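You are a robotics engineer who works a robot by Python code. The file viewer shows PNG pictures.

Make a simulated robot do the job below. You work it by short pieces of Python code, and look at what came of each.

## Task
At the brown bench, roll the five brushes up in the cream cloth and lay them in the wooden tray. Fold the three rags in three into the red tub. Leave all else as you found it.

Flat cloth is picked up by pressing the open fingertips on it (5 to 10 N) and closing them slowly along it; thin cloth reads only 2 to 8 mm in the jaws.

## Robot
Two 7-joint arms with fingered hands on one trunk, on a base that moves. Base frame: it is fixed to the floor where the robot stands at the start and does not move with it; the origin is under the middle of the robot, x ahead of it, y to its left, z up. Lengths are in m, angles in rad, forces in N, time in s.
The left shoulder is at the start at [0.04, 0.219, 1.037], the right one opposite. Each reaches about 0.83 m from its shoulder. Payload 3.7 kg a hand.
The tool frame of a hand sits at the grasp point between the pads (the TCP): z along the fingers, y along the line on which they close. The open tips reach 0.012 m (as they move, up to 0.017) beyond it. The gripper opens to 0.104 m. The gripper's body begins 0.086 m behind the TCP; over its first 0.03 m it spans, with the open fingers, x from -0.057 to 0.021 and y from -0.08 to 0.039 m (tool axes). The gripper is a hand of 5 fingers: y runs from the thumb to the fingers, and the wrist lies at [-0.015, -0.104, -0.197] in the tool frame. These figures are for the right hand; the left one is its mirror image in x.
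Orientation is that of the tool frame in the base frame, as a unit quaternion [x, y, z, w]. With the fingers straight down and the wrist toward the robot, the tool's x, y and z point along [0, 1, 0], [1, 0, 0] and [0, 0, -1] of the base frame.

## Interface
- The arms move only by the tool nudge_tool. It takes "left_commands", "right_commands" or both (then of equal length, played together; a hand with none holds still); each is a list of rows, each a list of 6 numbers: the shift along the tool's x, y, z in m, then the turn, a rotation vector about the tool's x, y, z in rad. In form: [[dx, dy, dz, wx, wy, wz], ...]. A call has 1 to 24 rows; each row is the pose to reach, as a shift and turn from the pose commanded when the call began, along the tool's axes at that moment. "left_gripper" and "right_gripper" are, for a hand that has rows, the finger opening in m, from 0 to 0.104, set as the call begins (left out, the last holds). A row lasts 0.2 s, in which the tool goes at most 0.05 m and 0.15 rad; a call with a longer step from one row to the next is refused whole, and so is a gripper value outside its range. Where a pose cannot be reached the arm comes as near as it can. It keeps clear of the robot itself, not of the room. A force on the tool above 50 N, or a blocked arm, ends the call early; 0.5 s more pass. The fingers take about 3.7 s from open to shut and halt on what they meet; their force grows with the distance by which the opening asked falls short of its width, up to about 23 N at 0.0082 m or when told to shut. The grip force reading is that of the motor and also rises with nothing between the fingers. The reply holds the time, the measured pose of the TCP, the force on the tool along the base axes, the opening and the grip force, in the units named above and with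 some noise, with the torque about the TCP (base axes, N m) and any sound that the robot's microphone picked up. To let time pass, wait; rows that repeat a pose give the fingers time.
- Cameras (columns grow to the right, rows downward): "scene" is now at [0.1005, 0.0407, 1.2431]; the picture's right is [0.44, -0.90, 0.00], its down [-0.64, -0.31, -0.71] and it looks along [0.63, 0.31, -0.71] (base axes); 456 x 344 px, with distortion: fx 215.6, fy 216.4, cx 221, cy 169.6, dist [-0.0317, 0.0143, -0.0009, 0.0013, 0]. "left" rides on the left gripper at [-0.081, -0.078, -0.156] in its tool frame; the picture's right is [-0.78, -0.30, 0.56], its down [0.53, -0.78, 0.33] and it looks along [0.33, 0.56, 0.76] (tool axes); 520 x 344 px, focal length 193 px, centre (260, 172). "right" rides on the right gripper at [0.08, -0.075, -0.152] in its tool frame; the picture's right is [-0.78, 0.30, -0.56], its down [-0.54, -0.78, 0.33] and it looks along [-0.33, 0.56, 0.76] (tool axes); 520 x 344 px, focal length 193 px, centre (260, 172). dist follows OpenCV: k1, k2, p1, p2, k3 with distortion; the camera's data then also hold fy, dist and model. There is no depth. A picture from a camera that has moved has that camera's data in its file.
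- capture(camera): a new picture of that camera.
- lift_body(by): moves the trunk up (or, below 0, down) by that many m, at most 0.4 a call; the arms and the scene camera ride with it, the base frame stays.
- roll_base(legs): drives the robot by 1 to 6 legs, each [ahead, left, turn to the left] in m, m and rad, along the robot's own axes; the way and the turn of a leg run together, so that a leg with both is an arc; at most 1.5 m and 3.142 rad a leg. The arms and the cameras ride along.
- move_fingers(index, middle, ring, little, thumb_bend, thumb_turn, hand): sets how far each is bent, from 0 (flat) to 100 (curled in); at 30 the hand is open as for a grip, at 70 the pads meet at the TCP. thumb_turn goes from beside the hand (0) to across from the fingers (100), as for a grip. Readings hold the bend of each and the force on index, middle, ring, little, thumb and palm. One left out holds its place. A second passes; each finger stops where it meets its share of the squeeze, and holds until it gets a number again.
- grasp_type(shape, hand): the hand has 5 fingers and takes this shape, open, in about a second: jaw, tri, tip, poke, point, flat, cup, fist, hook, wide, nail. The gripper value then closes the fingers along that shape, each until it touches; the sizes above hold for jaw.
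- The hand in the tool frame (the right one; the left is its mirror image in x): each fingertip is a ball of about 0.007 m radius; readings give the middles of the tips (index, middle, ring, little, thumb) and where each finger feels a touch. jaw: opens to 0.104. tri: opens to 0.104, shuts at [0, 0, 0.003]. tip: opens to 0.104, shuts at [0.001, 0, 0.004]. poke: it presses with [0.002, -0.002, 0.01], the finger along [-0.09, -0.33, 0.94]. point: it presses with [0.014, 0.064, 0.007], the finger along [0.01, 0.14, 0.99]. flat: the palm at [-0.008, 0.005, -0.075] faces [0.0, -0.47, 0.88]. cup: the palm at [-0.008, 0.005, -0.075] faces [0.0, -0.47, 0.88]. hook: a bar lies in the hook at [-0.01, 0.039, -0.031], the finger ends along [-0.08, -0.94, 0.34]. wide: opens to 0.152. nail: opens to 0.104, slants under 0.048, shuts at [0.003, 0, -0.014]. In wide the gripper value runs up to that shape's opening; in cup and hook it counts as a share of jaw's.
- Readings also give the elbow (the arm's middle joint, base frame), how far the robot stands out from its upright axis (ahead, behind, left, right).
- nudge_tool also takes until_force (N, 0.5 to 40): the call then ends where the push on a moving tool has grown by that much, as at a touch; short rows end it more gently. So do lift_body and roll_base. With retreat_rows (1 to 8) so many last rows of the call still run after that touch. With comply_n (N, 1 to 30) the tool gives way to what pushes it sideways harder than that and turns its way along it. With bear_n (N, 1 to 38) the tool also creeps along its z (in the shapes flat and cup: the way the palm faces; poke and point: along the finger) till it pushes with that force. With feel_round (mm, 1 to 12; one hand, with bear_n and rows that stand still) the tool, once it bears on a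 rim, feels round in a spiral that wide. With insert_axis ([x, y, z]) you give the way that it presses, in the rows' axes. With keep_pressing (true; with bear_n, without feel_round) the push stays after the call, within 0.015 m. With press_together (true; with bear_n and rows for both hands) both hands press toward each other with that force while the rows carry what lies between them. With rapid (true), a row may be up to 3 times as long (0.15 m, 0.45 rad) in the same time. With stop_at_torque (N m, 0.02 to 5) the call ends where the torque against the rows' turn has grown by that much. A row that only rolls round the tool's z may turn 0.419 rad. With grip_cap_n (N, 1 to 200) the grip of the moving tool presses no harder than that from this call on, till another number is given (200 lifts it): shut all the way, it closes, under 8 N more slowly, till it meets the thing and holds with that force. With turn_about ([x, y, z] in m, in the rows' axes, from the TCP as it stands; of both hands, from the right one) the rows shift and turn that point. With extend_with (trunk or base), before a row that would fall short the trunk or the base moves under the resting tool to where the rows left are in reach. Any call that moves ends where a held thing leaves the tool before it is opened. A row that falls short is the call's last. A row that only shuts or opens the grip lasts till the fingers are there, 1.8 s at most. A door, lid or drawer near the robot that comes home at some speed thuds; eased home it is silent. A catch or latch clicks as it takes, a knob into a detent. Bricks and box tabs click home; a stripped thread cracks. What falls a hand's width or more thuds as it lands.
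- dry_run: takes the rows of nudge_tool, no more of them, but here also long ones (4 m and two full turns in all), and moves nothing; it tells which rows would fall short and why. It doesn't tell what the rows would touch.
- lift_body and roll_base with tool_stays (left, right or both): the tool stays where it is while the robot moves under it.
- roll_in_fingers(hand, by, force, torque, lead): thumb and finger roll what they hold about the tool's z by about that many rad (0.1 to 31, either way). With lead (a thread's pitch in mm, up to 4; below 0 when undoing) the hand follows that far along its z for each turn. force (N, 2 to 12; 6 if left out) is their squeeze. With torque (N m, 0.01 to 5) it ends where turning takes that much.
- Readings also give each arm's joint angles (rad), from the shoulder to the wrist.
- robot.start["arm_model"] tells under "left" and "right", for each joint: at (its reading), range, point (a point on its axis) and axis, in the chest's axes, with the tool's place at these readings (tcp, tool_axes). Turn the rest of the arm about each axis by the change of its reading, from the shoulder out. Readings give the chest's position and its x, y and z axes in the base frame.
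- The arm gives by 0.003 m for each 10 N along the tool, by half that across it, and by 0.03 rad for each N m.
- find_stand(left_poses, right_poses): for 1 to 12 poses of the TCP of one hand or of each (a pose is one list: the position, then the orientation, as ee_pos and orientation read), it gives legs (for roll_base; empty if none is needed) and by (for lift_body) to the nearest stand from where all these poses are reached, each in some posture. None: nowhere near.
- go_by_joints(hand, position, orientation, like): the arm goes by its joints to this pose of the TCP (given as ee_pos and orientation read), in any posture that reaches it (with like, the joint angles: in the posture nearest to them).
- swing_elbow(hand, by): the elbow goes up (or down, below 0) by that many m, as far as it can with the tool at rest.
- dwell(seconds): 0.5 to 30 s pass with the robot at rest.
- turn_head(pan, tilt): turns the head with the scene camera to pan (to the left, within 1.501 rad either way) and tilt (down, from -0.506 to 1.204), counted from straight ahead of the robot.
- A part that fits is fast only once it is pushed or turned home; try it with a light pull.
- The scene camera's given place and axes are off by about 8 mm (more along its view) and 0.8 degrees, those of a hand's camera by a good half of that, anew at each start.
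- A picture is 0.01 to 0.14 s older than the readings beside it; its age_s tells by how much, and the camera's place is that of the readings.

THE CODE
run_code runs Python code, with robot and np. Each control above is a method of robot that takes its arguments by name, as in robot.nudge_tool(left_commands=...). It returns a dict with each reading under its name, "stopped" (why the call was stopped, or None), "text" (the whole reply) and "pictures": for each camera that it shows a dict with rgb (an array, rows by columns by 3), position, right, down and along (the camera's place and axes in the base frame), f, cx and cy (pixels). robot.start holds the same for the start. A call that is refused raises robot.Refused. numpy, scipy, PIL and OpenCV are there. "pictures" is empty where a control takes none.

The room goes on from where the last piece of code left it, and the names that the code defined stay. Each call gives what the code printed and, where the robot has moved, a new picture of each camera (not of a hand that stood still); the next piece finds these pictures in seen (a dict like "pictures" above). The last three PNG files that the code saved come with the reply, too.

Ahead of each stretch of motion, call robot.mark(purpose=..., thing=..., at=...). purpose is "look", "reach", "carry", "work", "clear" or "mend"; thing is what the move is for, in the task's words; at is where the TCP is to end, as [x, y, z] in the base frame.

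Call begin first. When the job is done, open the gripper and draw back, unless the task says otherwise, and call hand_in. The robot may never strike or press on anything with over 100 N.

Request:
begin()

```text
The code runs in /workdir/runs/start0.
time_s: 0.0
left_ee_pos: [0.1245, 0.4732, 0.9584]
left_orientation: [0.706, 0.708, -0.001, 0.002]
left_wrist_force: [0.0, 0.0, 0.0]
left_ft_torque: [0.0, 0.0, 0.0]
left_width: 0.1036
left_grasp_force: 0.0
left_shape: jaw
left_bend: [30.0, 30.0, 30.0, 30.0, 30.0, 97.0]
left_finger forces: [0.0, 0.0, 0.0, 0.0, 0.1, 0.0]
left_fingertips: [[-0.0063, 0.0581, 0.0028], [0.0104, 0.059, 0.0037], [0.0279, 0.0594, -0.0002], [0.0429, 0.0574, -0.019], [0.0, -0.0587, 0.0023]]
left_joint angles: [2.508, 0.236, 1.222, 2.269, 1.176, 1.597, 0.586]
left_elbow: [0.2151, 0.3121, 1.286]
right_ee_pos: [0.4213, 0.033, 1.0146]
right_orientation: [0.709, 0.705, -0.003, -0.002]
right_wrist_force: [0.0, 0.0, 0.0]
right_ft_torque: [0.0, 0.0, 0.0]
right_width: 0.1036
right_grasp_force: 0.0
right_shape: jaw
right_bend: [30.0, 30.0, 30.0, 30.0, 30.0, 97.0]
right_finger forces: [0.0, 0.1, 0.0, 0.0, 0.0, 0.1]
right_fingertips: [[0.0066, 0.0586, 0.003], [-0.0107, 0.059, 0.0045], [-0.0274, 0.0584, -0.0003], [-0.0426, 0.0563, -0.0198], [0.0003, -0.0593, 0.0022]]
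right_joint angles: [2.011, 0.234, -1.435, 1.826, 1.403, -1.707, 1.571]
right_elbow: [0.3221, -0.2729, 1.1729]
trunk travel left (down, up): [-0.274, 0.197]
robot x, y, heading: [-0.0021, 0.0016, 0.001]
stands out: [0.5, 0.41, 0.54, 0.33]
chest position: [0.0005, 0.0015, 1.0368]
chest axes: [[1.0, 0.0, -0.0006], [0.0, 1.0, -0.0014], [0.0006, 0.0014, 1.0]]
head pan, tilt: [0.454, 0.787]
at 0 s; pictures: scene, right, left
```

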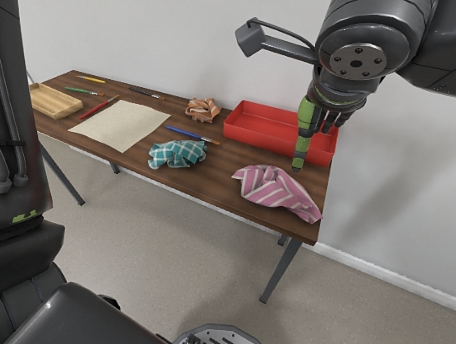

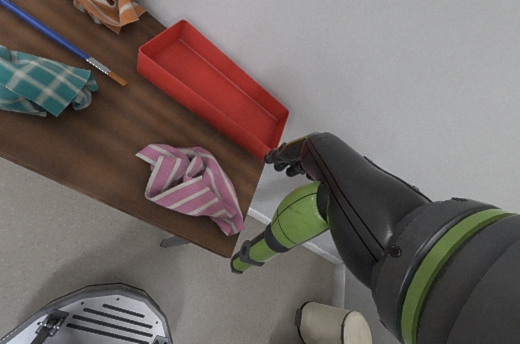

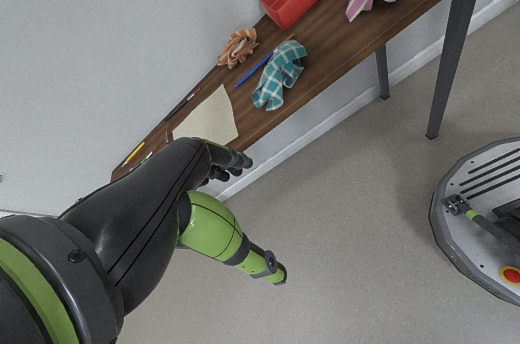

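```python
import numpy as np, cv2
from PIL import Image
print(robot.start.keys())
for k,v in robot.start['pictures'].items():
    print(k,{a:b for a,b in v.items() if a!='rgb'})
print(robot.start['arm_model'])
def save(p,name,scale=3,crop=None):
    im=p['rgb'] if isinstance(p,dict) else p
    if crop: im=im[crop[1]:crop[3],crop[0]:crop[2]]
    im=cv2.resize(np.ascontiguousarray(im),None,fx=scale,fy=scale,interpolation=cv2.INTER_CUBIC)
    Image.fromarray(im).save(name)
P0=robot.start['pictures']
save(P0['scene'],'a.png',4,(0,40,360,270))
save(P0['right'],'b.png',3)
save(P0['left'],'c.png',3)
```

```text
dict_keys(['stopped', 'text', 'time_s', 'left_ee_pos', 'left_orientation', 'left_wrist_force', 'left_ft_torque', 'left_width', 'left_grasp_force', 'left_shape', 'left_bend', 'left_finger forces', 'left_fingertips', 'left_joint angles', 'left_elbow', 'right_ee_pos', 'right_orientation', 'right_wrist_force', 'right_ft_torque', 'right_width', 'right_grasp_force', 'right_shape', 'right_bend', 'right_finger forces', 'right_fingertips', 'right_joint angles', 'right_elbow', 'trunk travel left (down, up)', 'robot x, y, heading', 'stands out', 'chest position', 'chest axes', 'head pan, tilt', 'pictures', 'arm_model'])
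scene {'position': array([0.1005, 0.0407, 1.2431]), 'right': array([ 0.4383, -0.8988,  0.001 ]), 'down': array([-0.6369, -0.3114, -0.7053]), 'along': array([ 0.6343,  0.3085, -0.7089]), 'f': 215.6, 'cx': 221.0, 'cy': 169.6, 'fy': 216.4, 'dist': array([-0.0317,  0.0143, -0.0009,  0.0013,  0.    ]), 'model': 'radial', 'age_s': 0.024}
right {'position': array([0.3484, 0.1133, 1.1677]), 'right': array([ 0.2965, -0.7778,  0.5542]), 'down': array([-0.7822, -0.5306, -0.3263]), 'along': array([ 0.548 , -0.3367, -0.7658]), 'f': 193.4, 'cx': 260.0, 'cy': 172.0, 'age_s': 0.021}
left {'position': array([0.0466, 0.3927, 1.1149]), 'right': array([-0.2934, -0.7786, -0.5546]), 'down': array([-0.7774,  0.532 , -0.3356]), 'along': array([ 0.5563,  0.3327, -0.7615]), 'f': 193.4, 'cx': 260.0, 'cy': 172.0, 'age_s': 0.054}
{'left': {'at': [2.50769, 0.23597, 1.22191, 2.2698, 1.17635, 1.59715, 0.58591], 'range': [[-1.15192, 2.96706], [-0.40143, 2.56563], [-2.56563, 2.56563], [0.03491, 2.51327], [-2.86234, 2.86234], [-2.00713, 2.00713], [-3.00197, 3.00197]], 'point': [[0.0394, 0.1491, 0.0008], [0.0394, 0.2176, 0.0009], [0.0941, 0.2398, 0.0755], [0.2138, 0.3097, 0.2502], [0.1536, 0.3766, 0.2171], [0.018, 0.486, 0.1207], [0.0513, 0.4859, 0.0769]], 'axis': [[0.0, -1.0, -0.0014], [-0.8061, -0.0009, 0.5918], [-0.5754, -0.2327, -0.7841], [-0.7102, -0.3333, 0.6201], [0.6807, -0.5497, 0.4842], [-0.4386, -0.8353, -0.3316], [-0.6045, 0.0011, 0.7966]], 'slides': [False, False, False, False, False, False, False], 'tcp': [0.1232, 0.4706, -0.0761], 'tool_axes': [[-0.0023, 1.0, -0.0031], [1.0, 0.0023, 0.0033], [0.0033, -0.0031, -1.0]]}, 'right': {'at': [2.00975, 0.23405, -1.43536, 1.82631, 1.40377, -1.70746, 1.57132], 'range': [[-1.15192, 2.96706], [-0.40143, 2.56563], [-2.56563, 2.56563], [0.03491, 2.51327],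 [-2.86234, 2.86234], [-2.00713, 2.00713], [-3.00197, 3.00197]], 'point': [[0.0394, -0.1521, 0.0004], [0.0394, -0.2206, 0.0003], [0.1231, -0.2428, 0.0397], [0.3216, -0.2751, 0.1359], [0.3322, -0.1819, 0.1553], [0.3169, 0.0154, 0.1771], [0.3497, 0.0153, 0.133]], 'axis': [[0.0, -1.0, -0.0014], [0.4256, 0.0013, -0.9049], [0.8803, -0.2325, 0.4136], [-0.45, -0.1326, 0.8831], [-0.0768, 0.991, 0.1096], [0.8025, -0.0038, 0.5967], [0.5967, -0.0025, -0.8025]], 'slides': [False, False, False, False, False, False, False], 'tcp': [0.4201, 0.03, -0.0208], 'tool_axes': [[0.005, 1.0, 0.0006], [1.0, -0.005, -0.0064], [-0.0064, 0.0006, -1.0]]}}
at 0 s; pictures: a.png, b.png, c.png
```

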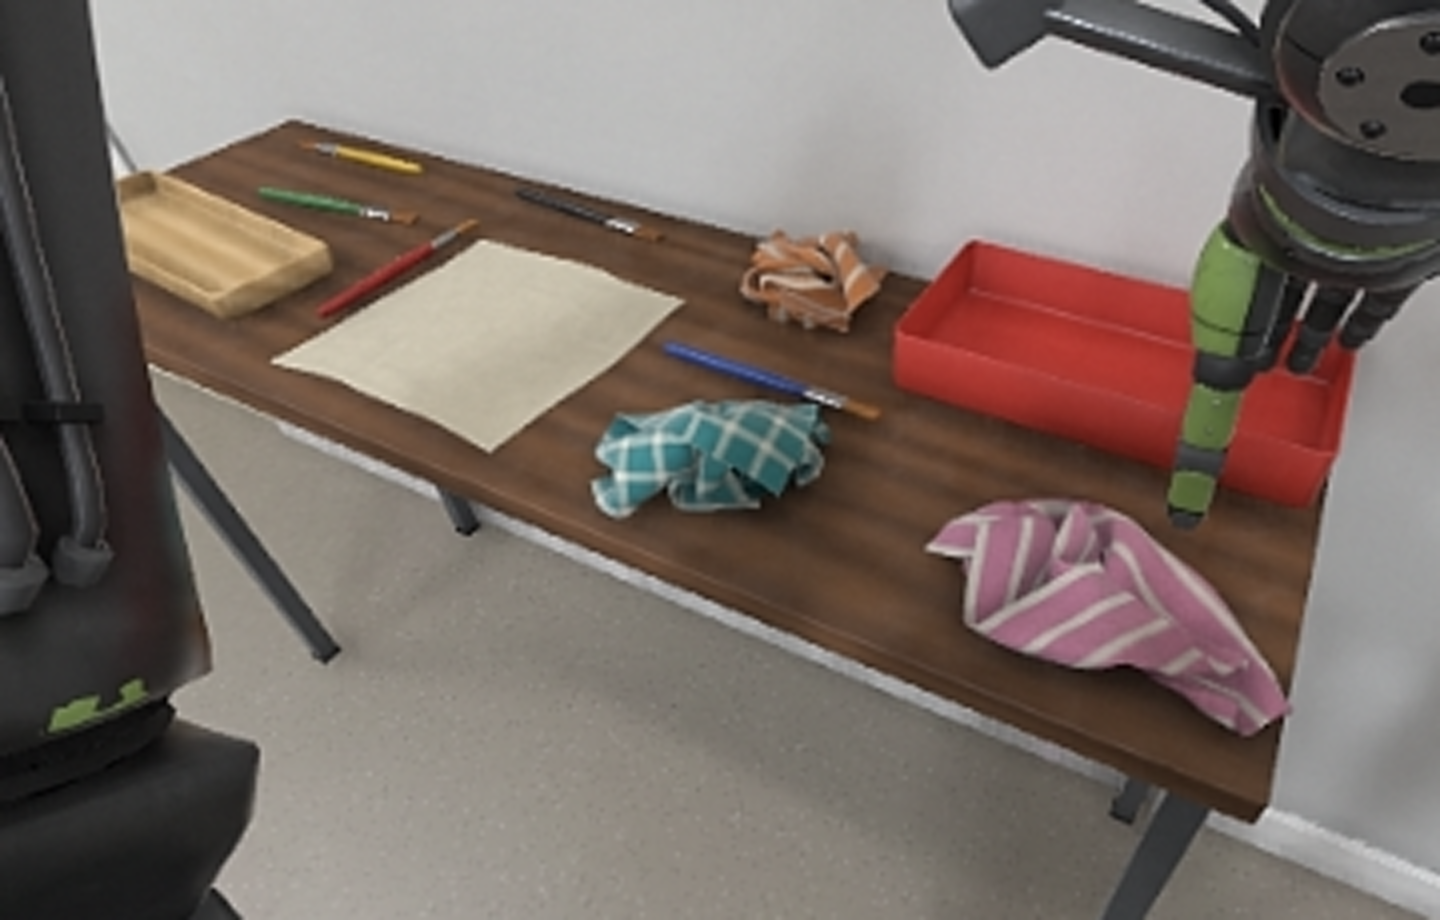

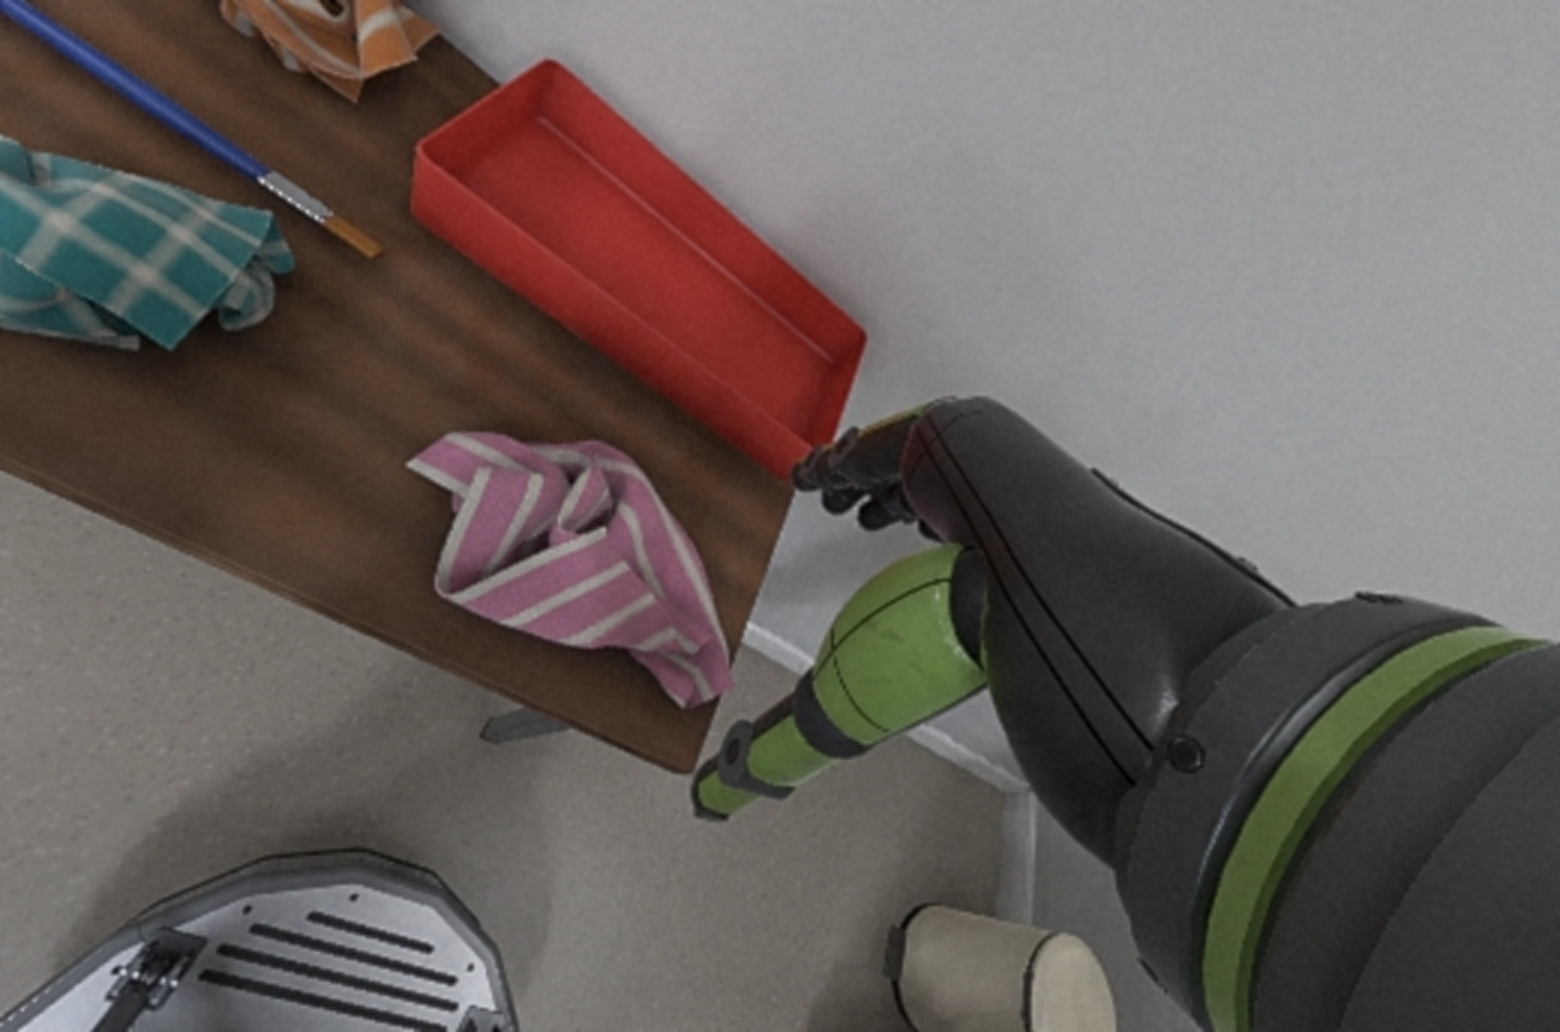

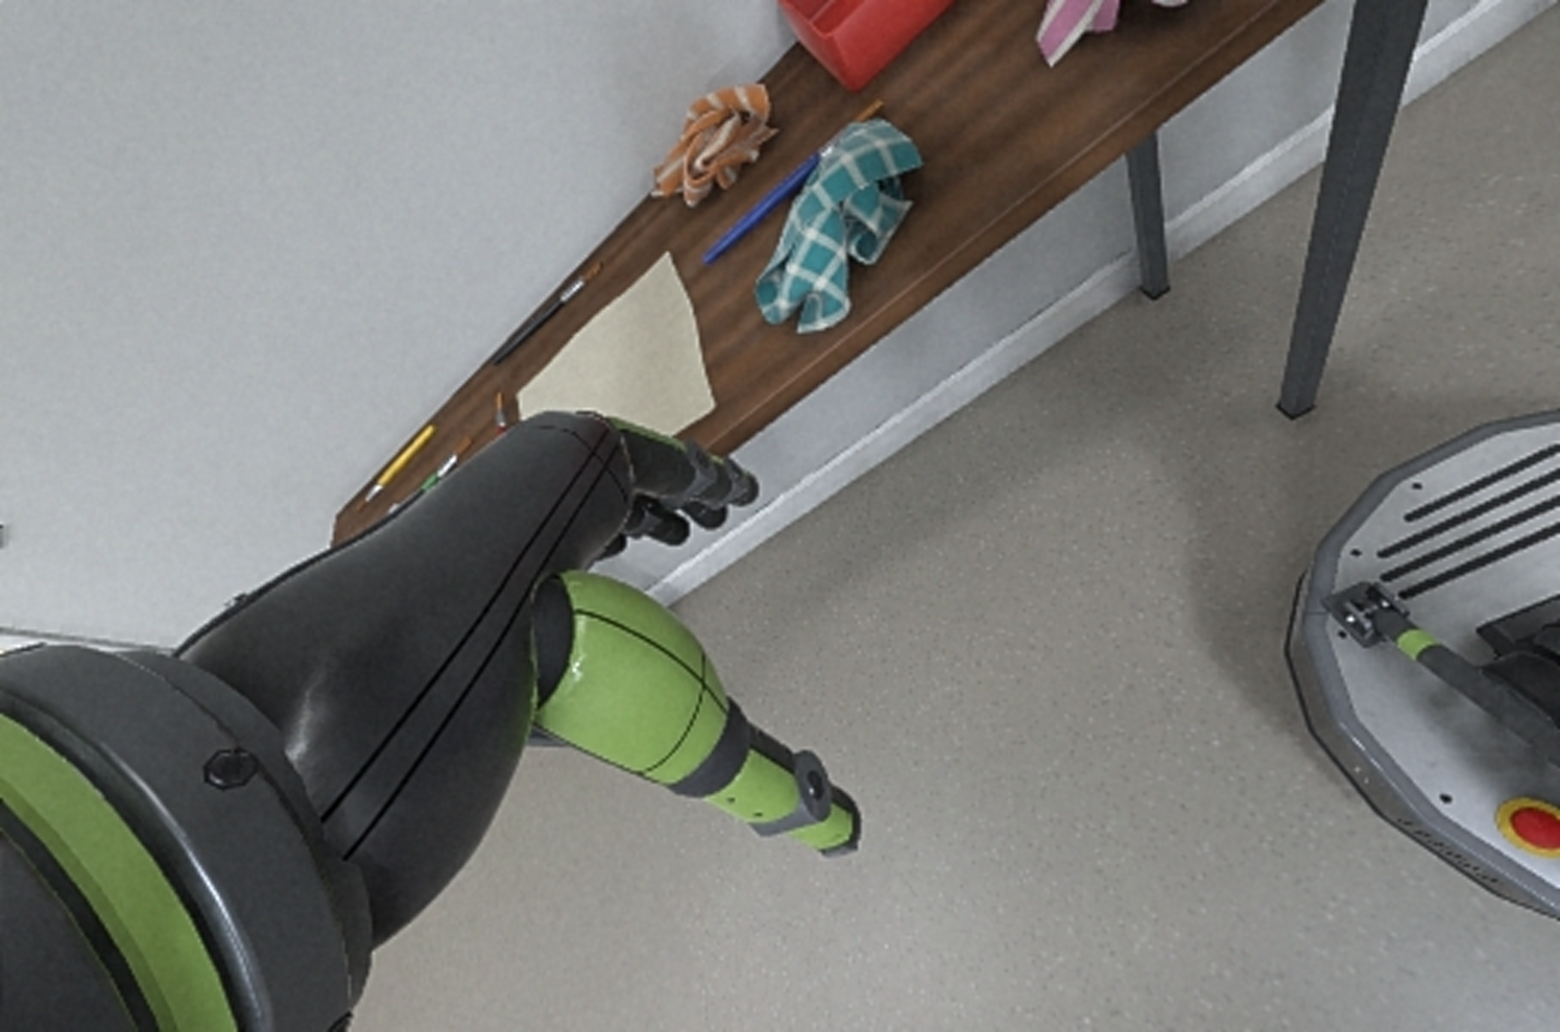

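```python
from scipy.spatial.transform import Rotation as Rot
np.set_printoptions(precision=4,suppress=True,linewidth=160)
def Kd(p):
    return np.array([[p['f'],0,p['cx']],[0,p.get('fy',p['f']),p['cy']],[0,0,1.]]), np.array(p.get('dist',np.zeros(5)),float)
def camR(p):
    return np.array([p['right'],p['down'],p['along']]).T
def ray(p,u,v):
    K,d=Kd(p)
    x=cv2.undistortPoints(np.array([[[u,v]]],float),K,d)[0,0]
    r=camR(p)@np.array([x[0],x[1],1]); return np.array(p['position']),r/np.linalg.norm(r)
def onz(p,u,v,z):
    o,r=ray(p,u,v); return o+r*(z-o[2])/r[2]
def proj(p,X):
    X=np.atleast_2d(np.array(X,float)); K,d=Kd(p)
    c=(X-p['position'])@camR(p)
    uv,_=cv2.projectPoints(c,np.zeros(3),np.zeros(3),K,d); return uv[:,0]
def tri(obs):
    A=np.zeros((3,3));b=np.zeros(3);R=[]
    for p,u,v in obs:
        o,r=ray(p,u,v);M=np.eye(3)-np.outer(r,r);A+=M;b+=M@o;R.append((o,M))
    X=np.linalg.solve(A,b); return X,[round(float(np.linalg.norm(M@(X-o))),4) for o,M in R]
S=lambda x,y:(P0['scene'],(x+.5)/4-.5,40+(y+.5)/4-.5)
Rr=lambda x,y:(P0['right'],(x+.5)/3-.5,(y+.5)/3-.5)
L=lambda x,y:(P0['left'],(x+.5)/3-.5,(y+.5)/3-.5)
for n,o in dict(bluetip=[S(880,413),Rr(380,253),L(881,103)],bluetail=[S(664,347),L(705,263)],tub=[S(897,385),Rr(414,210),L(858,90)],corner=[S(1268,803),Rr(692,767)],c1=[S(685,301),L(668,252)],c2=[S(490,453),L(714,410)],pink=[S(924,549),Rr(405,464),L(1050,66)],tubtop1=[S(896,328),Rr(417,150)],tubtop2=[S(975,240),Rr(550,60)]).items():
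    print(n,*tri(o))
```

```text
bluetip [0.6216 0.2935 0.7813] [0.0081, 0.0085, 0.0016]
bluetail [0.6117 0.5156 0.7914] [0.0037, 0.0037]
tub [0.6681 0.2998 0.7802] [0.0066, 0.0068, 0.0008]
corner [ 0.4125 -0.0603  0.7734] [0.0037, 0.0037]
c1 [0.6992 0.5562 0.7815] [0.0035, 0.0035]
c2 [0.4373 0.5659 0.7802] [0.0031, 0.0031]
pink [0.4991 0.1968 0.7807] [0.0064, 0.0071, 0.0009]
tubtop1 [0.6344 0.2837 0.8648] [0.0073, 0.0073]
tubtop2 [0.7233 0.2581 0.9059] [0.0044, 0.0044]
at 0 s; pictures: none, as the robot has not moved
```

```python
ZT=0.78
def topdown(p,name,x0=0.3,x1=1.0,y0=-0.2,y1=1.4,z=None,res=1000,grid=0.05,marks=None,ret=False):
    z=ZT if z is None else z
    H=int(round((x1-x0)*res));W=int(round((y1-y0)*res))
    xs=x1-(np.arange(H)+.5)/res; ys=y1-(np.arange(W)+.5)/res
    X,Y=np.meshgrid(xs,ys,indexing='ij')
    pts=np.stack([X,Y,np.full_like(X,z)],-1).reshape(-1,3)
    c=(pts-p['position'])@camR(p); K,d=Kd(p)
    bad=c[:,2]<0.01
    x=c[:,0]/np.maximum(c[:,2],.01);y=c[:,1]/np.maximum(c[:,2],.01);r2=x*x+y*y
    f=1+d[0]*r2+d[1]*r2**2+d[4]*r2**3
    xd=x*f+2*d[2]*x*y+d[3]*(r2+2*x*x);yd=y*f+d[2]*(r2+2*y*y)+2*d[3]*x*y
    u=K[0,0]*xd+K[0,2];v=K[1,1]*yd+K[1,2];u[bad]=-100
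    im=cv2.remap(np.ascontiguousarray(p['rgb']),u.reshape(H,W).astype(np.float32),v.reshape(H,W).astype(np.float32),cv2.INTER_CUBIC)
    if ret: return im
    if grid:
        ov=im.copy()
        for gx in np.arange(np.ceil(x0/grid-1e-6)*grid,x1,grid):
            r=int(round((x1-gx)*res));cv2.line(ov,(0,r),(W,r),(255,255,255),1)
        for gy in np.arange(np.ceil(y0/grid-1e-6)*grid,y1,grid):
            q=int(round((y1-gy)*res));cv2.line(ov,(q,0),(q,H),(255,255,255),1)
        im=cv2.addWeighted(im,.78,ov,.22,0)
        for gx in np.arange(np.ceil(x0/grid-1e-6)*grid,x1,grid):
            r=int(round((x1-gx)*res));cv2.putText(im,'%.2f'%gx,(2,r-2),0,.42,(255,255,0),1,cv2.LINE_AA)
        for gy in np.arange(np.ceil(y0/grid-1e-6)*grid,y1,grid):
            q=int(round((y1-gy)*res));cv2.putText(im,'%.2f'%gy,(q-15,12),0,.42,(0,255,255),1,cv2.LINE_AA)
    for m in marks or []:
        cv2.circle(im,(int((y1-m[1])*res),int((x1-m[0])*res)),4,(255,0,255),1)
    Image.fromarray(im).save(name)
topdown(P0['scene'],'a.png')
topdown(P0['right'],'b.png')
topdown(P0['left'],'c.png')
```

```text
at 0 s; pictures: a.png, b.png, c.png
```

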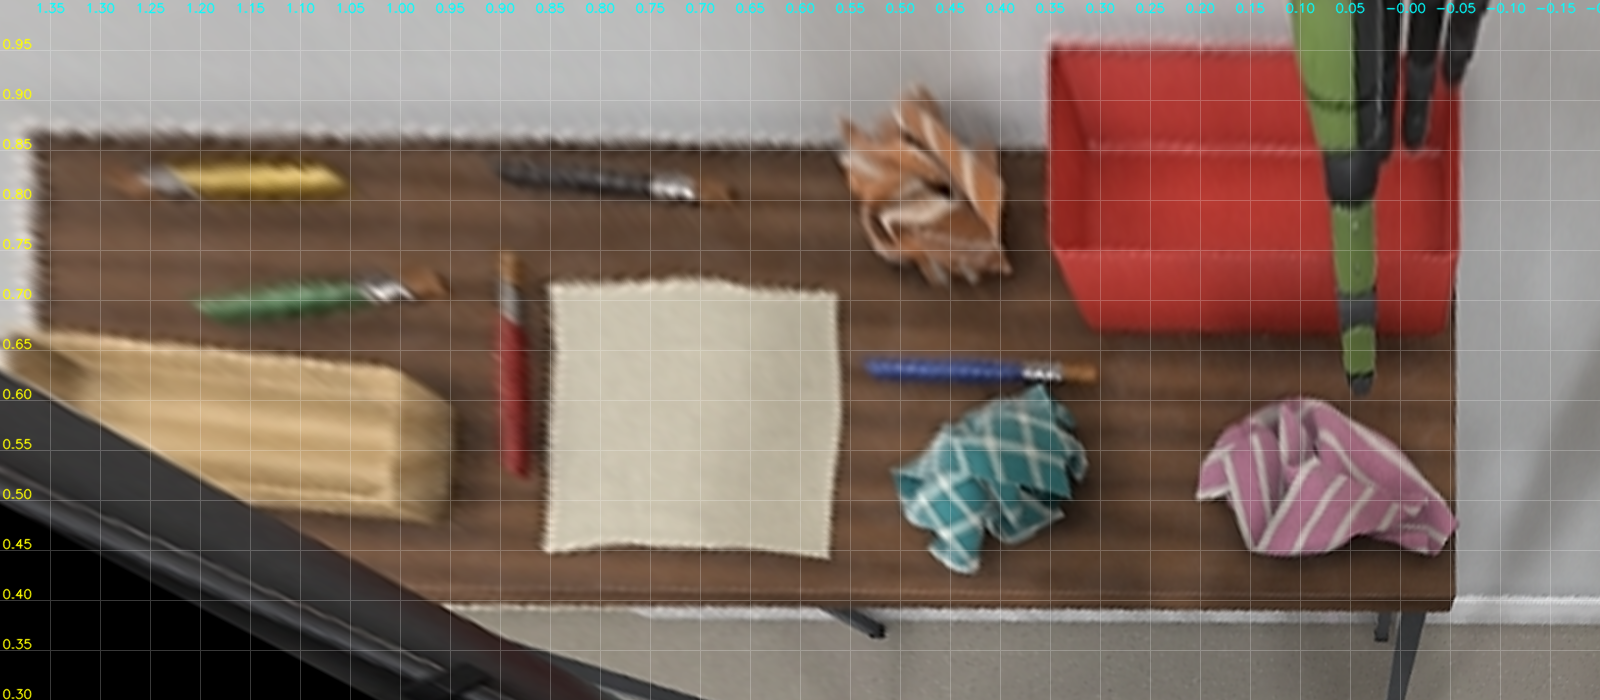

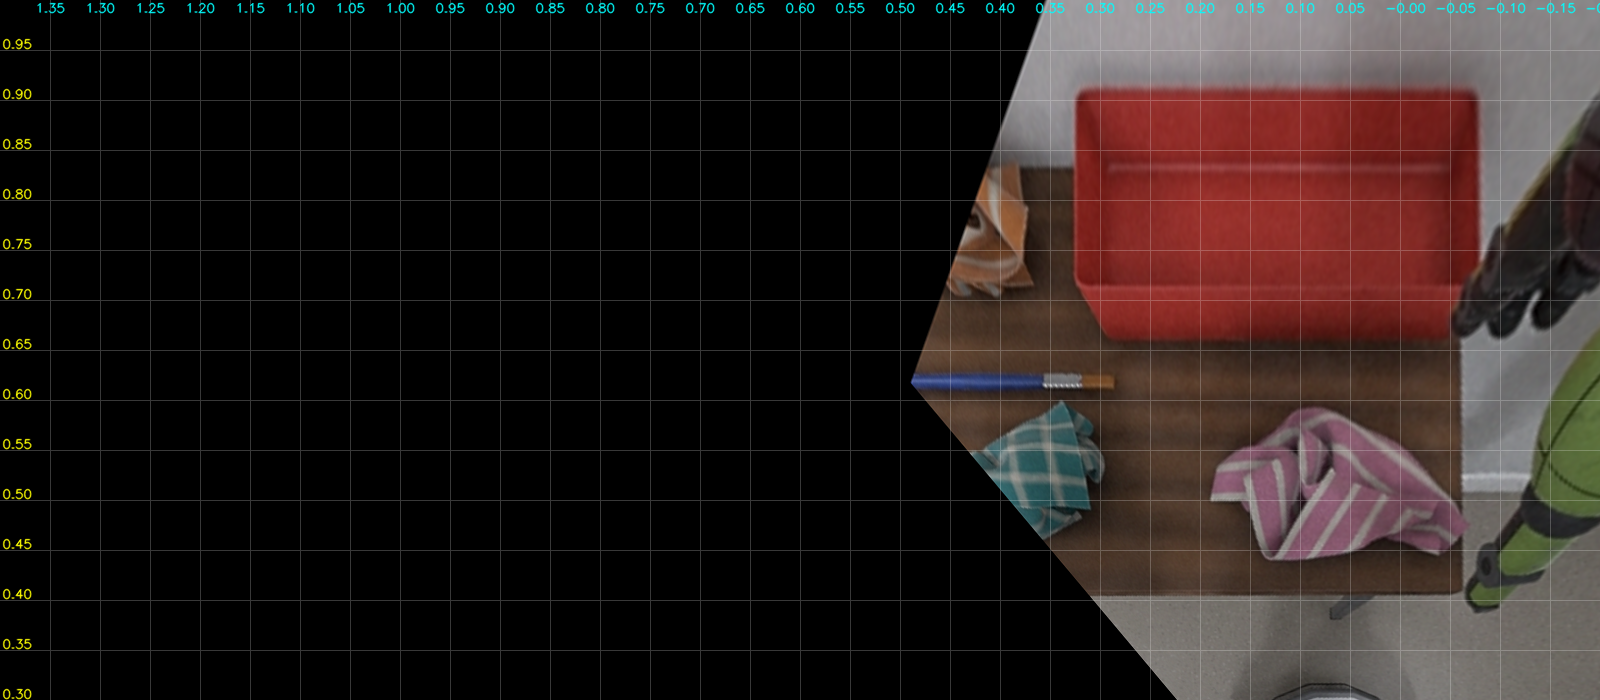

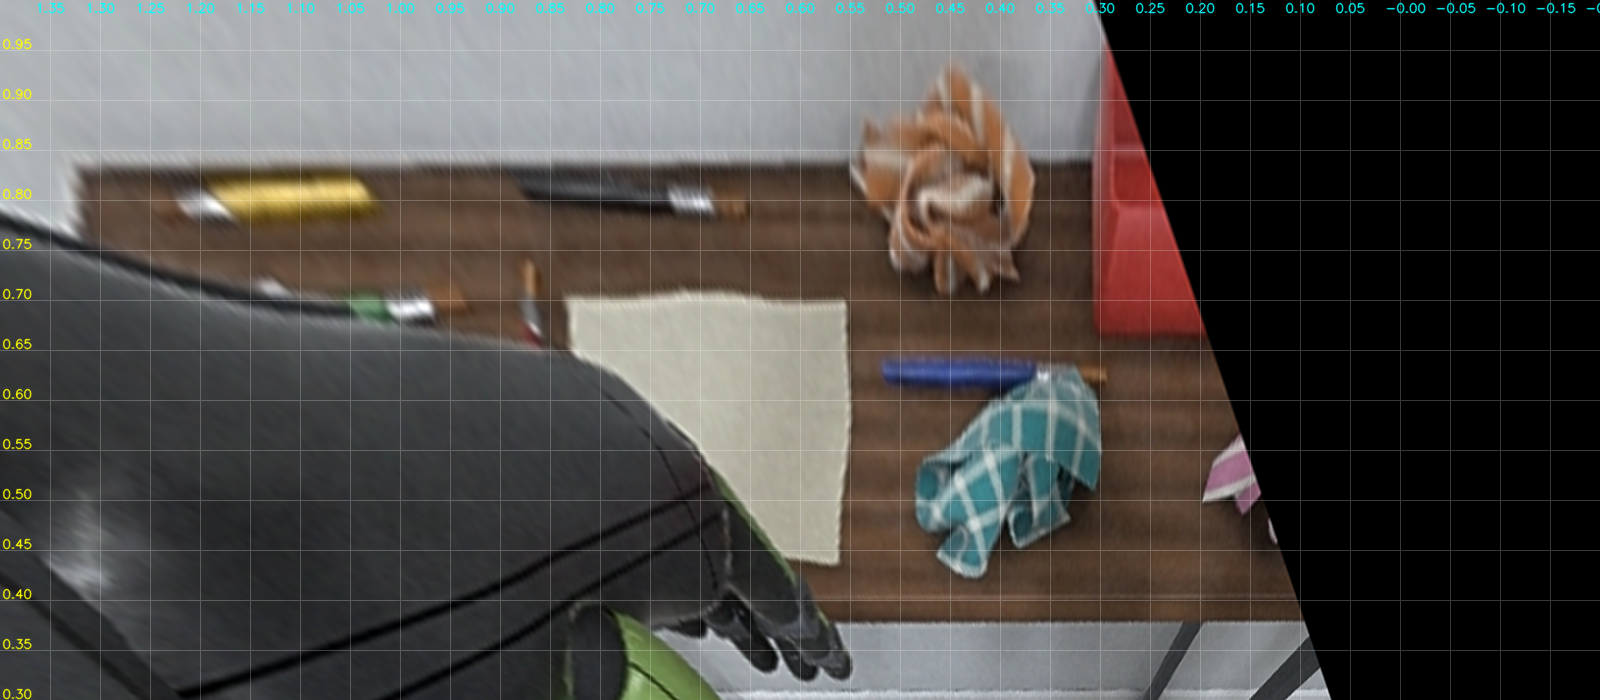

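```python
topdown(P0['left'],'a.png',-0.8,1.2,-0.6,1.8,z=0.0,res=450,grid=0.2)
topdown(P0['scene'],'b.png',-0.8,1.2,-0.6,1.8,z=0.0,res=450,grid=0.2)
AM=robot.start['arm_model']
def fk(side,q,full=False):
    m=AM[side];R=np.eye(3);t=np.zeros(3);pts=[];axs=[]
    for i in range(7):
        a=np.array(m['axis'][i]);a=a/np.linalg.norm(a);p=np.array(m['point'][i])
        pts.append(R@p+t);axs.append(R@a)
        Ri=Rot.from_rotvec(a*(q[i]-m['at'][i])).as_matrix()
        t=R@(p-Ri@p)+t;R=R@Ri
    P=R@np.array(m['tcp'])+t;Q=R@np.array(m['tool_axes']).T
    return (P,Q,np.array(pts),np.array(axs)) if full else (P,Q)
def ik(side,P,Q,q0,it=80,marg=0.05):
    lo,hi=np.array(AM[side]['range']).T;q=np.array(q0,float)
    for k in range(it):
        p,R,pts,axs=fk(side,q,True)
        e=np.r_[P-p,0.3*Rot.from_matrix(Q@R.T).as_rotvec()]
        if np.linalg.norm(e)<3e-4:break
        J=np.vstack([np.cross(axs,p-pts).T,0.3*axs.T])
        free=np.ones(7)
        for _ in range(3):
            Jf=J*free;dq=Jf.T@np.linalg.solve(Jf@Jf.T+1e-4*np.eye(6),e)
            blk=((q<=lo+marg+1e-6)&(dq<0))|((q>=hi-marg-1e-6)&(dq>0))
            if not blk.any():break
            free[blk]=0
        dq*=min(1,0.3/max(np.abs(dq).max(),1e-9));q=np.clip(q+dq,lo+marg,hi-marg)
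    return q,np.linalg.norm(e)
R0=np.array([[0,1,0],[1,0,0],[0,0,-1.]]).T
def ori(yaw=0,pitch=0,roll=0):
    # degrees. yaw about base z; pitch>0: fingers point ahead (along the hand's heading); roll about the heading
    return (Rot.from_euler('z',yaw,degrees=True)*Rot.from_euler('x',roll,degrees=True)*Rot.from_euler('y',-pitch,degrees=True)).as_matrix()@R0
print(ori(0,30))
for lift in (0.0,0.1,0.18):
  for bx in (0.1,0.15):
    ch=np.array([bx,0.72,1.037+lift]);out=[]
    for side,P,Q in [('left',[.80,1.12,.79],ori()),('left',[.62,.87,.79],ori(-90)),('left',[.45,.82,.79],ori()),('right',[.805,.76,.79],ori()),('right',[.57,.70,.79],ori()),('right',[.45,.57,.79],ori())]:
        q,e=ik(side,np.array(P)-ch,Q,AM[side]['at']);out.append((round(e,3),np.round(q[[3,5]],2).tolist()))
    print(lift,bx,out)
```

```text
[[ 0.     0.866  0.5  ]
 [ 1.     0.     0.   ]
 [ 0.     0.5   -0.866]]
0.0 0.1 [(np.float64(0.0), [0.63, 0.88]), (np.float64(0.0), [1.36, 1.4]), (np.float64(0.152), [2.46, 1.27]), (np.float64(0.012), [0.17, -0.93]), (np.float64(0.0), [1.94, -1.4]), (np.float64(0.019), [2.46, -1.36])]
0.0 0.15 [(np.float64(0.0), [1.07, 0.9]), (np.float64(0.017), [1.56, 1.43]), (np.float64(0.159), [2.46, 1.26]), (np.float64(0.0), [0.88, -1.08]), (np.float64(0.0), [2.11, -1.49]), (np.float64(0.059), [2.46, -1.25])]
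0.1 0.1 [(np.float64(0.0), [0.31, 0.72]), (np.float64(0.0), [1.24, 1.32]), (np.float64(0.157), [2.46, 1.55]), (np.float64(0.025), [0.38, -0.75]), (np.float64(0.0), [1.83, -1.28]), (np.float64(0.0), [2.39, -1.39])]
0.1 0.15 [(np.float64(0.0), [0.93, 0.71]), (np.float64(0.008), [1.48, 1.32]), (np.float64(0.153), [2.46, 1.62]), (np.float64(0.0), [0.7, -0.91]), (np.float64(0.0), [1.99, -1.38]), (np.float64(0.017), [2.46, -1.48])]
0.18 0.1 [(np.float64(0.034), [0.38, 0.54]), (np.float64(0.0), [1.05, 1.25]), (np.float64(0.157), [2.06, 1.42]), (np.float64(0.058), [0.38, -0.61]), (np.float64(0.0), [1.67, -1.17]), (np.float64(0.0), [2.2, -1.29])]
0.18 0.15 [(np.float64(0.0), [0.66, 0.57]), (np.float64(0.0), [1.34, 1.24]), (np.float64(0.166), [2.46, 1.77]), (np.float64(0.001), [0.13, -0.67]), (np.float64(0.0), [1.83, -1.28]), (np.float64(0.0), [2.31, -1.43])]
at 0 s; pictures: a.png, b.png
```

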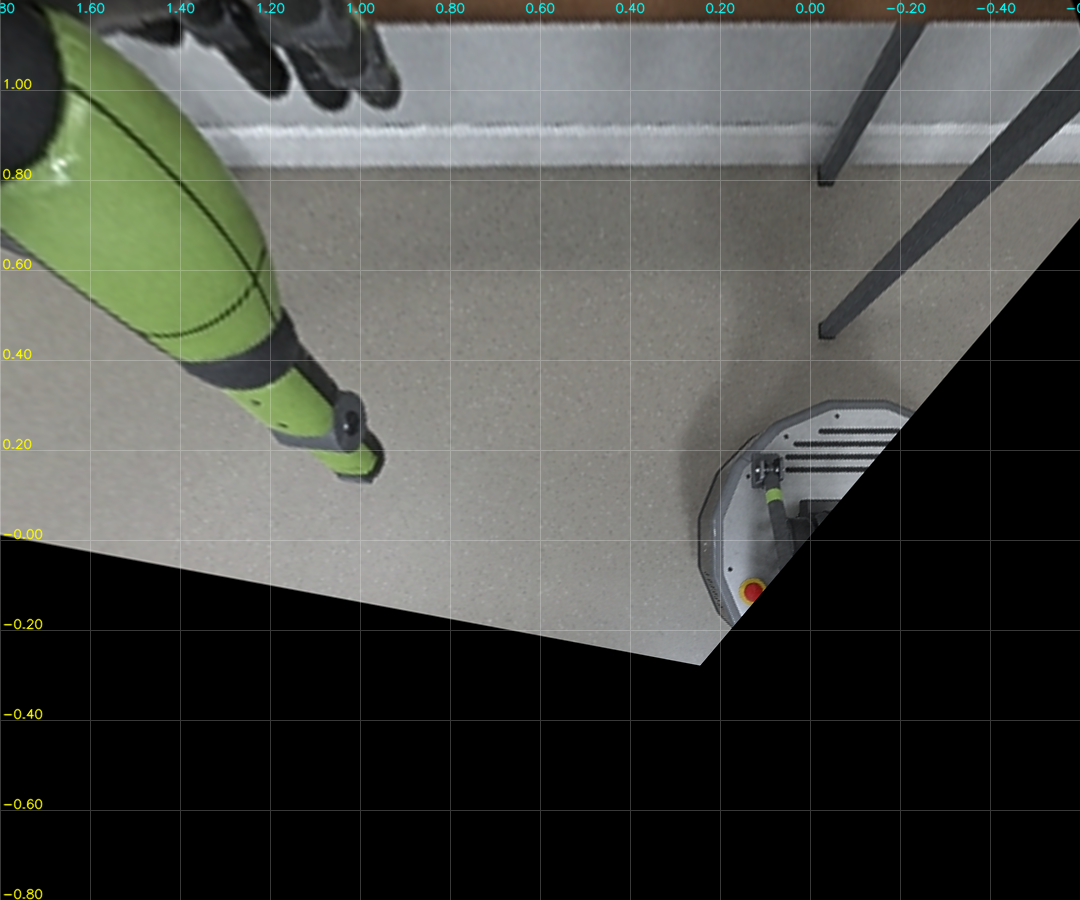

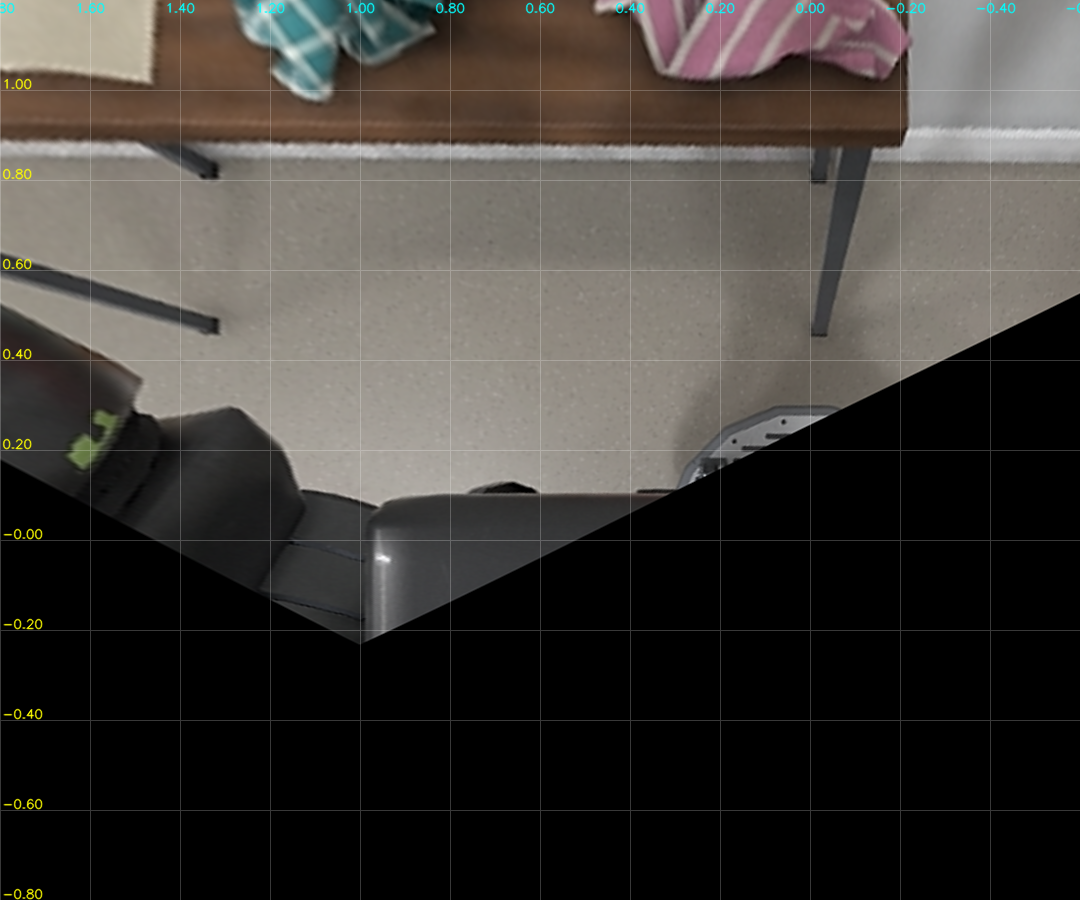

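```python
mir=np.array([1,1,-1,1,-1,-1,-1.])
qR=np.array(AM['right']['at']);qL=np.array(AM['left']['at'])
seedsR=[qR,np.array([1.0,0.8,-1.0,1.8,1.0,-1.3,1.0]),np.array([0.3,1.0,-0.5,2.0,0.6,-1.0,0.5]),np.array([1.6,0.9,-1.5,2.2,0.6,-1.2,0.6]),qL*mir]
def best(side,P,Q):
    res=[]
    for s in seedsR:
        q,e=ik(side,np.array(P),Q,s if side=='right' else s*mir,it=60)
        lo,hi=np.array(AM[side]['range']).T
        res.append((e>1e-3,-min((q-lo).min(),(hi-q).min()),e,q))
        if e<1e-3 and res[-1][1]<-0.15: break
    res.sort(key=lambda r:(r[0],r[1] if not r[0] else r[2]));return res[0]
for lift in (0.0,0.15):
  for yaw in (0,):
    print('lift',lift,'yaw',yaw)
    for x in (0.28,0.32,0.36,0.42,0.6,0.66,0.7):
        print(x,' '.join(('%5.2f'%-r[1] if not r[0] else '  -  ') for r in [best('right',[x,y,0.785-1.037-lift],ori(yaw)) for y in (0.1,0.0,-0.1,-0.15,-0.2,-0.3,-0.4)]))
```

```text
lift 0.0 yaw 0
0.28  0.20  0.09   -     -     -     -    0.06
0.32  0.27  0.18   -     -     -     -    0.15
0.36  0.33  0.28  0.07   -     -    0.05  0.25
0.42  0.38  0.45  0.27  0.22  0.20  0.25  0.43
0.6  0.29  0.61  0.84  0.84  0.85  0.86  0.87
0.66  0.09  0.48  0.76  0.87  0.88  0.89  0.93
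0.7   -    0.33  0.64  0.75  0.85  0.86  0.60
lift 0.15 yaw 0
0.28  0.25  0.33  0.14  0.09  0.07  0.13  0.32
0.32  0.21  0.38  0.23  0.17  0.15  0.21  0.39
0.36  0.27  0.44  0.33  0.28  0.26  0.31  0.48
0.42  0.32  0.51  0.50  0.45  0.43  0.48  0.56
0.6  0.17  0.51  0.69  0.69  0.70  0.68  0.64
0.66   -    0.34  0.64  0.73  0.73  0.72  0.65
0.7   -     -    0.44  0.56  0.59  0.48   -
at 0 s; pictures: none, as the robot has not moved
```

```python
ST=dict(robot.start)
def upd(r,show=True):
    global ST,LAST
    LAST=r
    for k,v in r.items():
        if k!='pictures': ST[k]=v
    if show: brief(r)
    return r
def pose(s): return np.array(ST[s+'_ee_pos'],float),Rot.from_quat(ST[s+'_orientation']).as_matrix()
def ypr(Q):
    e=Rot.from_matrix(Q@R0.T).as_euler('ZXY',degrees=True);return np.round([e[0],-e[2],e[1]],1)
def brief(r,sides=('left','right')):
    print('t',r.get('time_s'),'stopped:',r.get('stopped'))
    for s in sides:
        if s+'_ee_pos' in r:
            print(' ',s[0].upper(),np.array(r[s+'_ee_pos']),ypr(Rot.from_quat(r[s+'_orientation']).as_matrix()),'F',r[s+'_wrist_force'],'w',r[s+'_width'],'g',r[s+'_grasp_force'],'ff',r.get(s+'_finger forces'))
def rel(P0_,Q0_,P,Q):
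    return np.r_[Q0_.T@(np.array(P)-P0_),Rot.from_matrix(Q0_.T@Q).as_rotvec()].tolist()
def dense(P,Q,wps,rnd=0.04):
    # polyline with rounded corners -> dense samples
    Ps=[P]+[np.array(w[0],float) for w in wps];Qs=[Q]
    for w in wps: Qs.append(Qs[-1] if (len(w)<2 or w[1] is None) else w[1])
    pts=[];rv=[]
    Rref=Rot.from_matrix(Qs[len(Qs)//2])
    V=[np.r_[p,(Rref.inv()*Rot.from_matrix(q)).as_rotvec()/3] for p,q in zip(Ps,Qs)]
    out=[V[0]]
    for i in range(1,len(V)-1):
        a=V[i]-V[i-1];b=V[i+1]-V[i];la=np.linalg.norm(a);lb=np.linalg.norm(b)
        if la<1e-6 or lb<1e-6: out.append(V[i]);continue
        A=V[i]-a/la*min(rnd,la/2);B=V[i]+b/lb*min(rnd,lb/2)
        for t in np.linspace(0,1,9): out.append((1-t)**2*A+2*t*(1-t)*V[i]+t*t*B)
    out.append(V[-1]);out=np.array(out)
    d=np.diff(out,axis=0);s=np.r_[0,np.cumsum(np.maximum(np.linalg.norm(d[:,:3],axis=1),np.linalg.norm(d[:,3:],axis=1))+1e-9)]
    def at(f):
        v=np.array([np.interp(f*s[-1],s,out[:,k]) for k in range(6)])
        return v[:3],(Rref*Rot.from_rotvec(v[3:]*3)).as_matrix()
    return at,s[-1]
def profile(n,e0=2,e1=3):
    v=np.array([min(1,(i+1)/(e0+0.0001) if e0 else 1,(n-i)/(e1+0.0001) if e1 else 1) for i in range(n)]);return np.cumsum(v)/v.sum(),v.sum()
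def plan(left=None,right=None,step=0.04,rnd=0.04,e0=2,e1=3,nmin=1):
    pl={s:dense(*pose(s),w,rnd) for s,w in (('left',left),('right',right)) if w}
    Lm=max(v[1] for v in pl.values());n=nmin
    while Lm/profile(n,e0,e1)[1]>step:n+=1
    f=profile(n,e0,e1)[0]
    return {s:[v[0](x) for x in f] for s,v in pl.items()}
def play(tr,gl=None,gr=None,hold=0,show=True,dry=False,**kw):
    tr={s:list(v)+[v[-1]]*hold for s,v in tr.items()};n=len(next(iter(tr.values())))
    org={s:pose(s) for s in tr};nch=int(np.ceil(n/24));per=int(np.ceil(n/nch))
    if dry:
        idx=np.unique(np.linspace(0,n-1,min(n,24)).round().astype(int))
        r=robot.dry_run(**{s+'_commands':[rel(*org[s],*v[i]) for i in idx] for s,v in tr.items()});print(n,'rows; dry:',r['text'][:600]);return r
    for c in range(nch):
        a={s+'_commands':[rel(*org[s],*p) for p in v[c*per:(c+1)*per]] for s,v in tr.items()}
        if c==0:
            if gl is not None:a['left_gripper']=gl
            if gr is not None:a['right_gripper']=gr
        r=upd(robot.nudge_tool(**a,**kw),False)
        if r['stopped']:break
        org={s:v[min(n,(c+1)*per)-1] for s,v in tr.items()}
    if show:brief(r,list(tr))
    return r
def move(left=None,right=None,step=0.04,rnd=0.04,e0=2,e1=3,nmin=1,**kw):
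    return play(plan(left,right,step,rnd,e0,e1,nmin),**kw)
def cap(c='scene'):
    r=robot.capture(camera=c);return r['pictures'][c]
robot.mark(purpose='reach',thing='brushes',at=[0.54,0.75,1.15])
upd(robot.lift_body(by=0.14))
r=upd(robot.roll_base(legs=[[0.12,0.72,0]]));print(r['text'])
r=upd(robot.turn_head(pan=0.0,tilt=0.9))
```

```text
t 2.3 stopped: None
  L [0.1246 0.4731 1.0978] [ 0.2 -0.1 -0.4] F [0.1, -0.1, 0.0] w 0.1036 g 0.0 ff [0.0, 0.1, 0.1, 0.0, 0.0, 0.0]
  R [0.4217 0.0329 1.1544] [-0.3 -0.5 -0.2] F [0.3, -0.2, 0.0] w 0.1036 g 0.0 ff [0.0, 0.0, 0.0, 0.1, 0.0, 0.0]
t 7.2 stopped: None
  L [0.2459 1.1912 1.098 ] [-0.  -0.  -0.5] F [0.0, -0.1, 0.0] w 0.1036 g 0.0 ff [0.0, 0.1, 0.1, 0.0, 0.0, 0.1]
  R [0.5418 0.7503 1.1545] [-0.3 -0.5 -0.3] F [0.5, -0.1, -0.1] w 0.1036 g 0.0 ff [0.1, 0.1, 0.1, 0.1, 0.0, 0.0]
time_s: 7.2
left_ee_pos: [0.2459, 1.1912, 1.098]
left_orientation: [0.707, 0.707, -0.003, 0.003]
left_wrist_force: [0.0, -0.1, 0.0]
left_ft_torque: [0.01, -0.02, 0.01]
left_width: 0.1036
left_grasp_force: 0.0
left_shape: jaw
left_bend: [30.0, 30.0, 30.0, 30.0, 30.0, 97.0]
left_finger forces: [0.0, 0.1, 0.1, 0.0, 0.0, 0.1]
left_fingertips: [[-0.0063, 0.0581, 0.0028], [0.0104, 0.059, 0.0037], [0.0279, 0.0594, -0.0002], [0.0429, 0.0574, -0.019], [0.0, -0.0587, 0.0023]]
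left_joint angles: [2.51, 0.237, 1.222, 2.269, 1.175, 1.595, 0.585]
left_elbow: [0.3349, 1.0289, 1.4272]
right_ee_pos: [0.5418, 0.7503, 1.1545]
right_orientation: [0.709, 0.705, -0.005, -0.001]
right_wrist_force: [0.5, -0.1, -0.1]
right_ft_torque: [0.02, 0.06, 0.02]
right_width: 0.1036
right_grasp_force: 0.0
right_shape: jaw
right_bend: [30.0, 30.0, 30.0, 30.0, 30.0, 97.0]
right_finger forces: [0.1, 0.1, 0.1, 0.1, 0.0, 0.0]
right_fingertips: [[0.0066, 0.0586, 0.003], [-0.0107, 0.059, 0.0045], [-0.0274, 0.0584, -0.0003], [-0.0426, 0.0563, -0.0198], [0.0003, -0.0593, 0.0022]]
right_joint angles: [2.009, 0.232, -1.435, 1.826, 1.403, -1.71, 1.571]
right_elbow: [0.441, 0.444, 1.3129]
trunk travel left (down, up): [-0.414, 0.057]
robot x, y, heading: [0.1194, 0.7165, -0.003]
stands out: [0.5, 0.33, 0.54, 0.33]
chest position: [0.1215, 0.7197, 1.1771]
chest axes: [[1.0, -0.003, -0.0013], [0.003, 1.0, -0.0021], [0.0013, 0.0021, 1.0]]
head pan, tilt: [0.454, 0.787]
t 8.5 stopped: None
  L [0.2459 1.1903 1.0985] [-0.   0.1 -0.4] F [0.1, -0.1, -0.1] w 0.1036 g 0.0 ff [0.0, 0.1, 0.0, 0.0, 0.1, 0.0]
  R [0.5417 0.7493 1.1545] [-0.5 -0.5 -0.2] F [0.6, -0.3, -0.1] w 0.1036 g 0.1 ff [0.0, 0.0, 0.1, 0.1, 0.0, 0.1]
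at 9 s; pictures: scene, right, left
```

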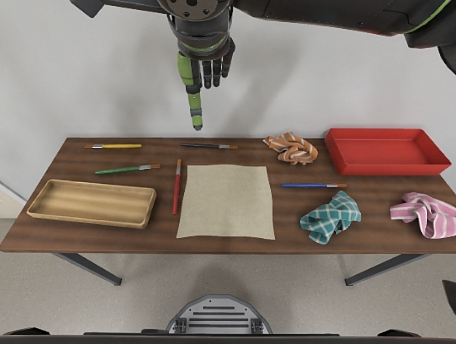

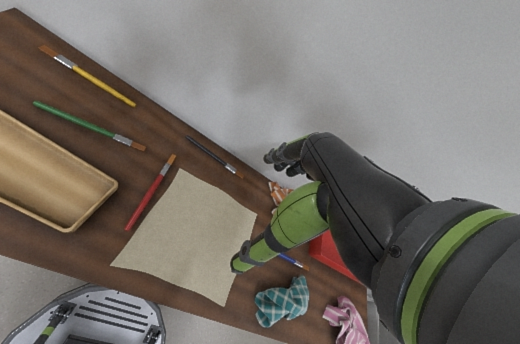

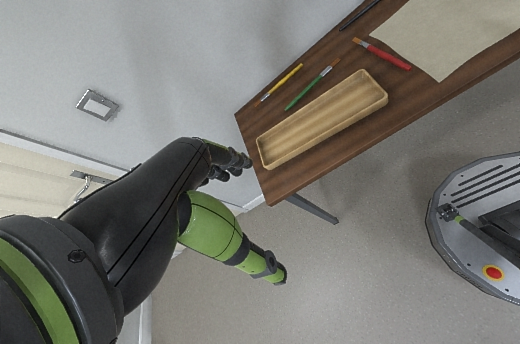

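```python
P1=dict(seen)
for k,v in P1.items(): print(k,{a:b for a,b in v.items() if a!='rgb'})
save(P1['scene'],'a.png',4,(0,110,400,270))
save(P1['right'],'b.png',4,(0,0,390,344))
save(P1['left'],'c.png',5,(220,0,520,220))
```

```text
scene {'position': array([0.2235, 0.7191, 1.3737]), 'right': array([-0.0021, -1.    ,  0.0015]), 'down': array([-0.7846,  0.0007, -0.62  ]), 'along': array([ 0.62  , -0.0025, -0.7846]), 'f': 215.6, 'cx': 221.0, 'cy': 169.6, 'fy': 216.4, 'dist': array([-0.0317,  0.0143, -0.0009,  0.0013,  0.    ]), 'model': 'radial', 'age_s': 0.023}
right {'position': array([0.4691, 0.8302, 1.3077]), 'right': array([ 0.2946, -0.7782,  0.5546]), 'down': array([-0.7843, -0.5284, -0.3249]), 'along': array([ 0.5459, -0.3393, -0.7661]), 'f': 193.4, 'cx': 260.0, 'cy': 172.0, 'age_s': 0.02}
left {'position': array([0.1679, 1.1098, 1.2551]), 'right': array([-0.2965, -0.7782, -0.5536]), 'down': array([-0.776 ,  0.5341, -0.3353]), 'along': array([ 0.5567,  0.3302, -0.7623]), 'f': 193.4, 'cx': 260.0, 'cy': 172.0, 'age_s': 0.054}
at 9 s; pictures: a.png, b.png, c.png
```

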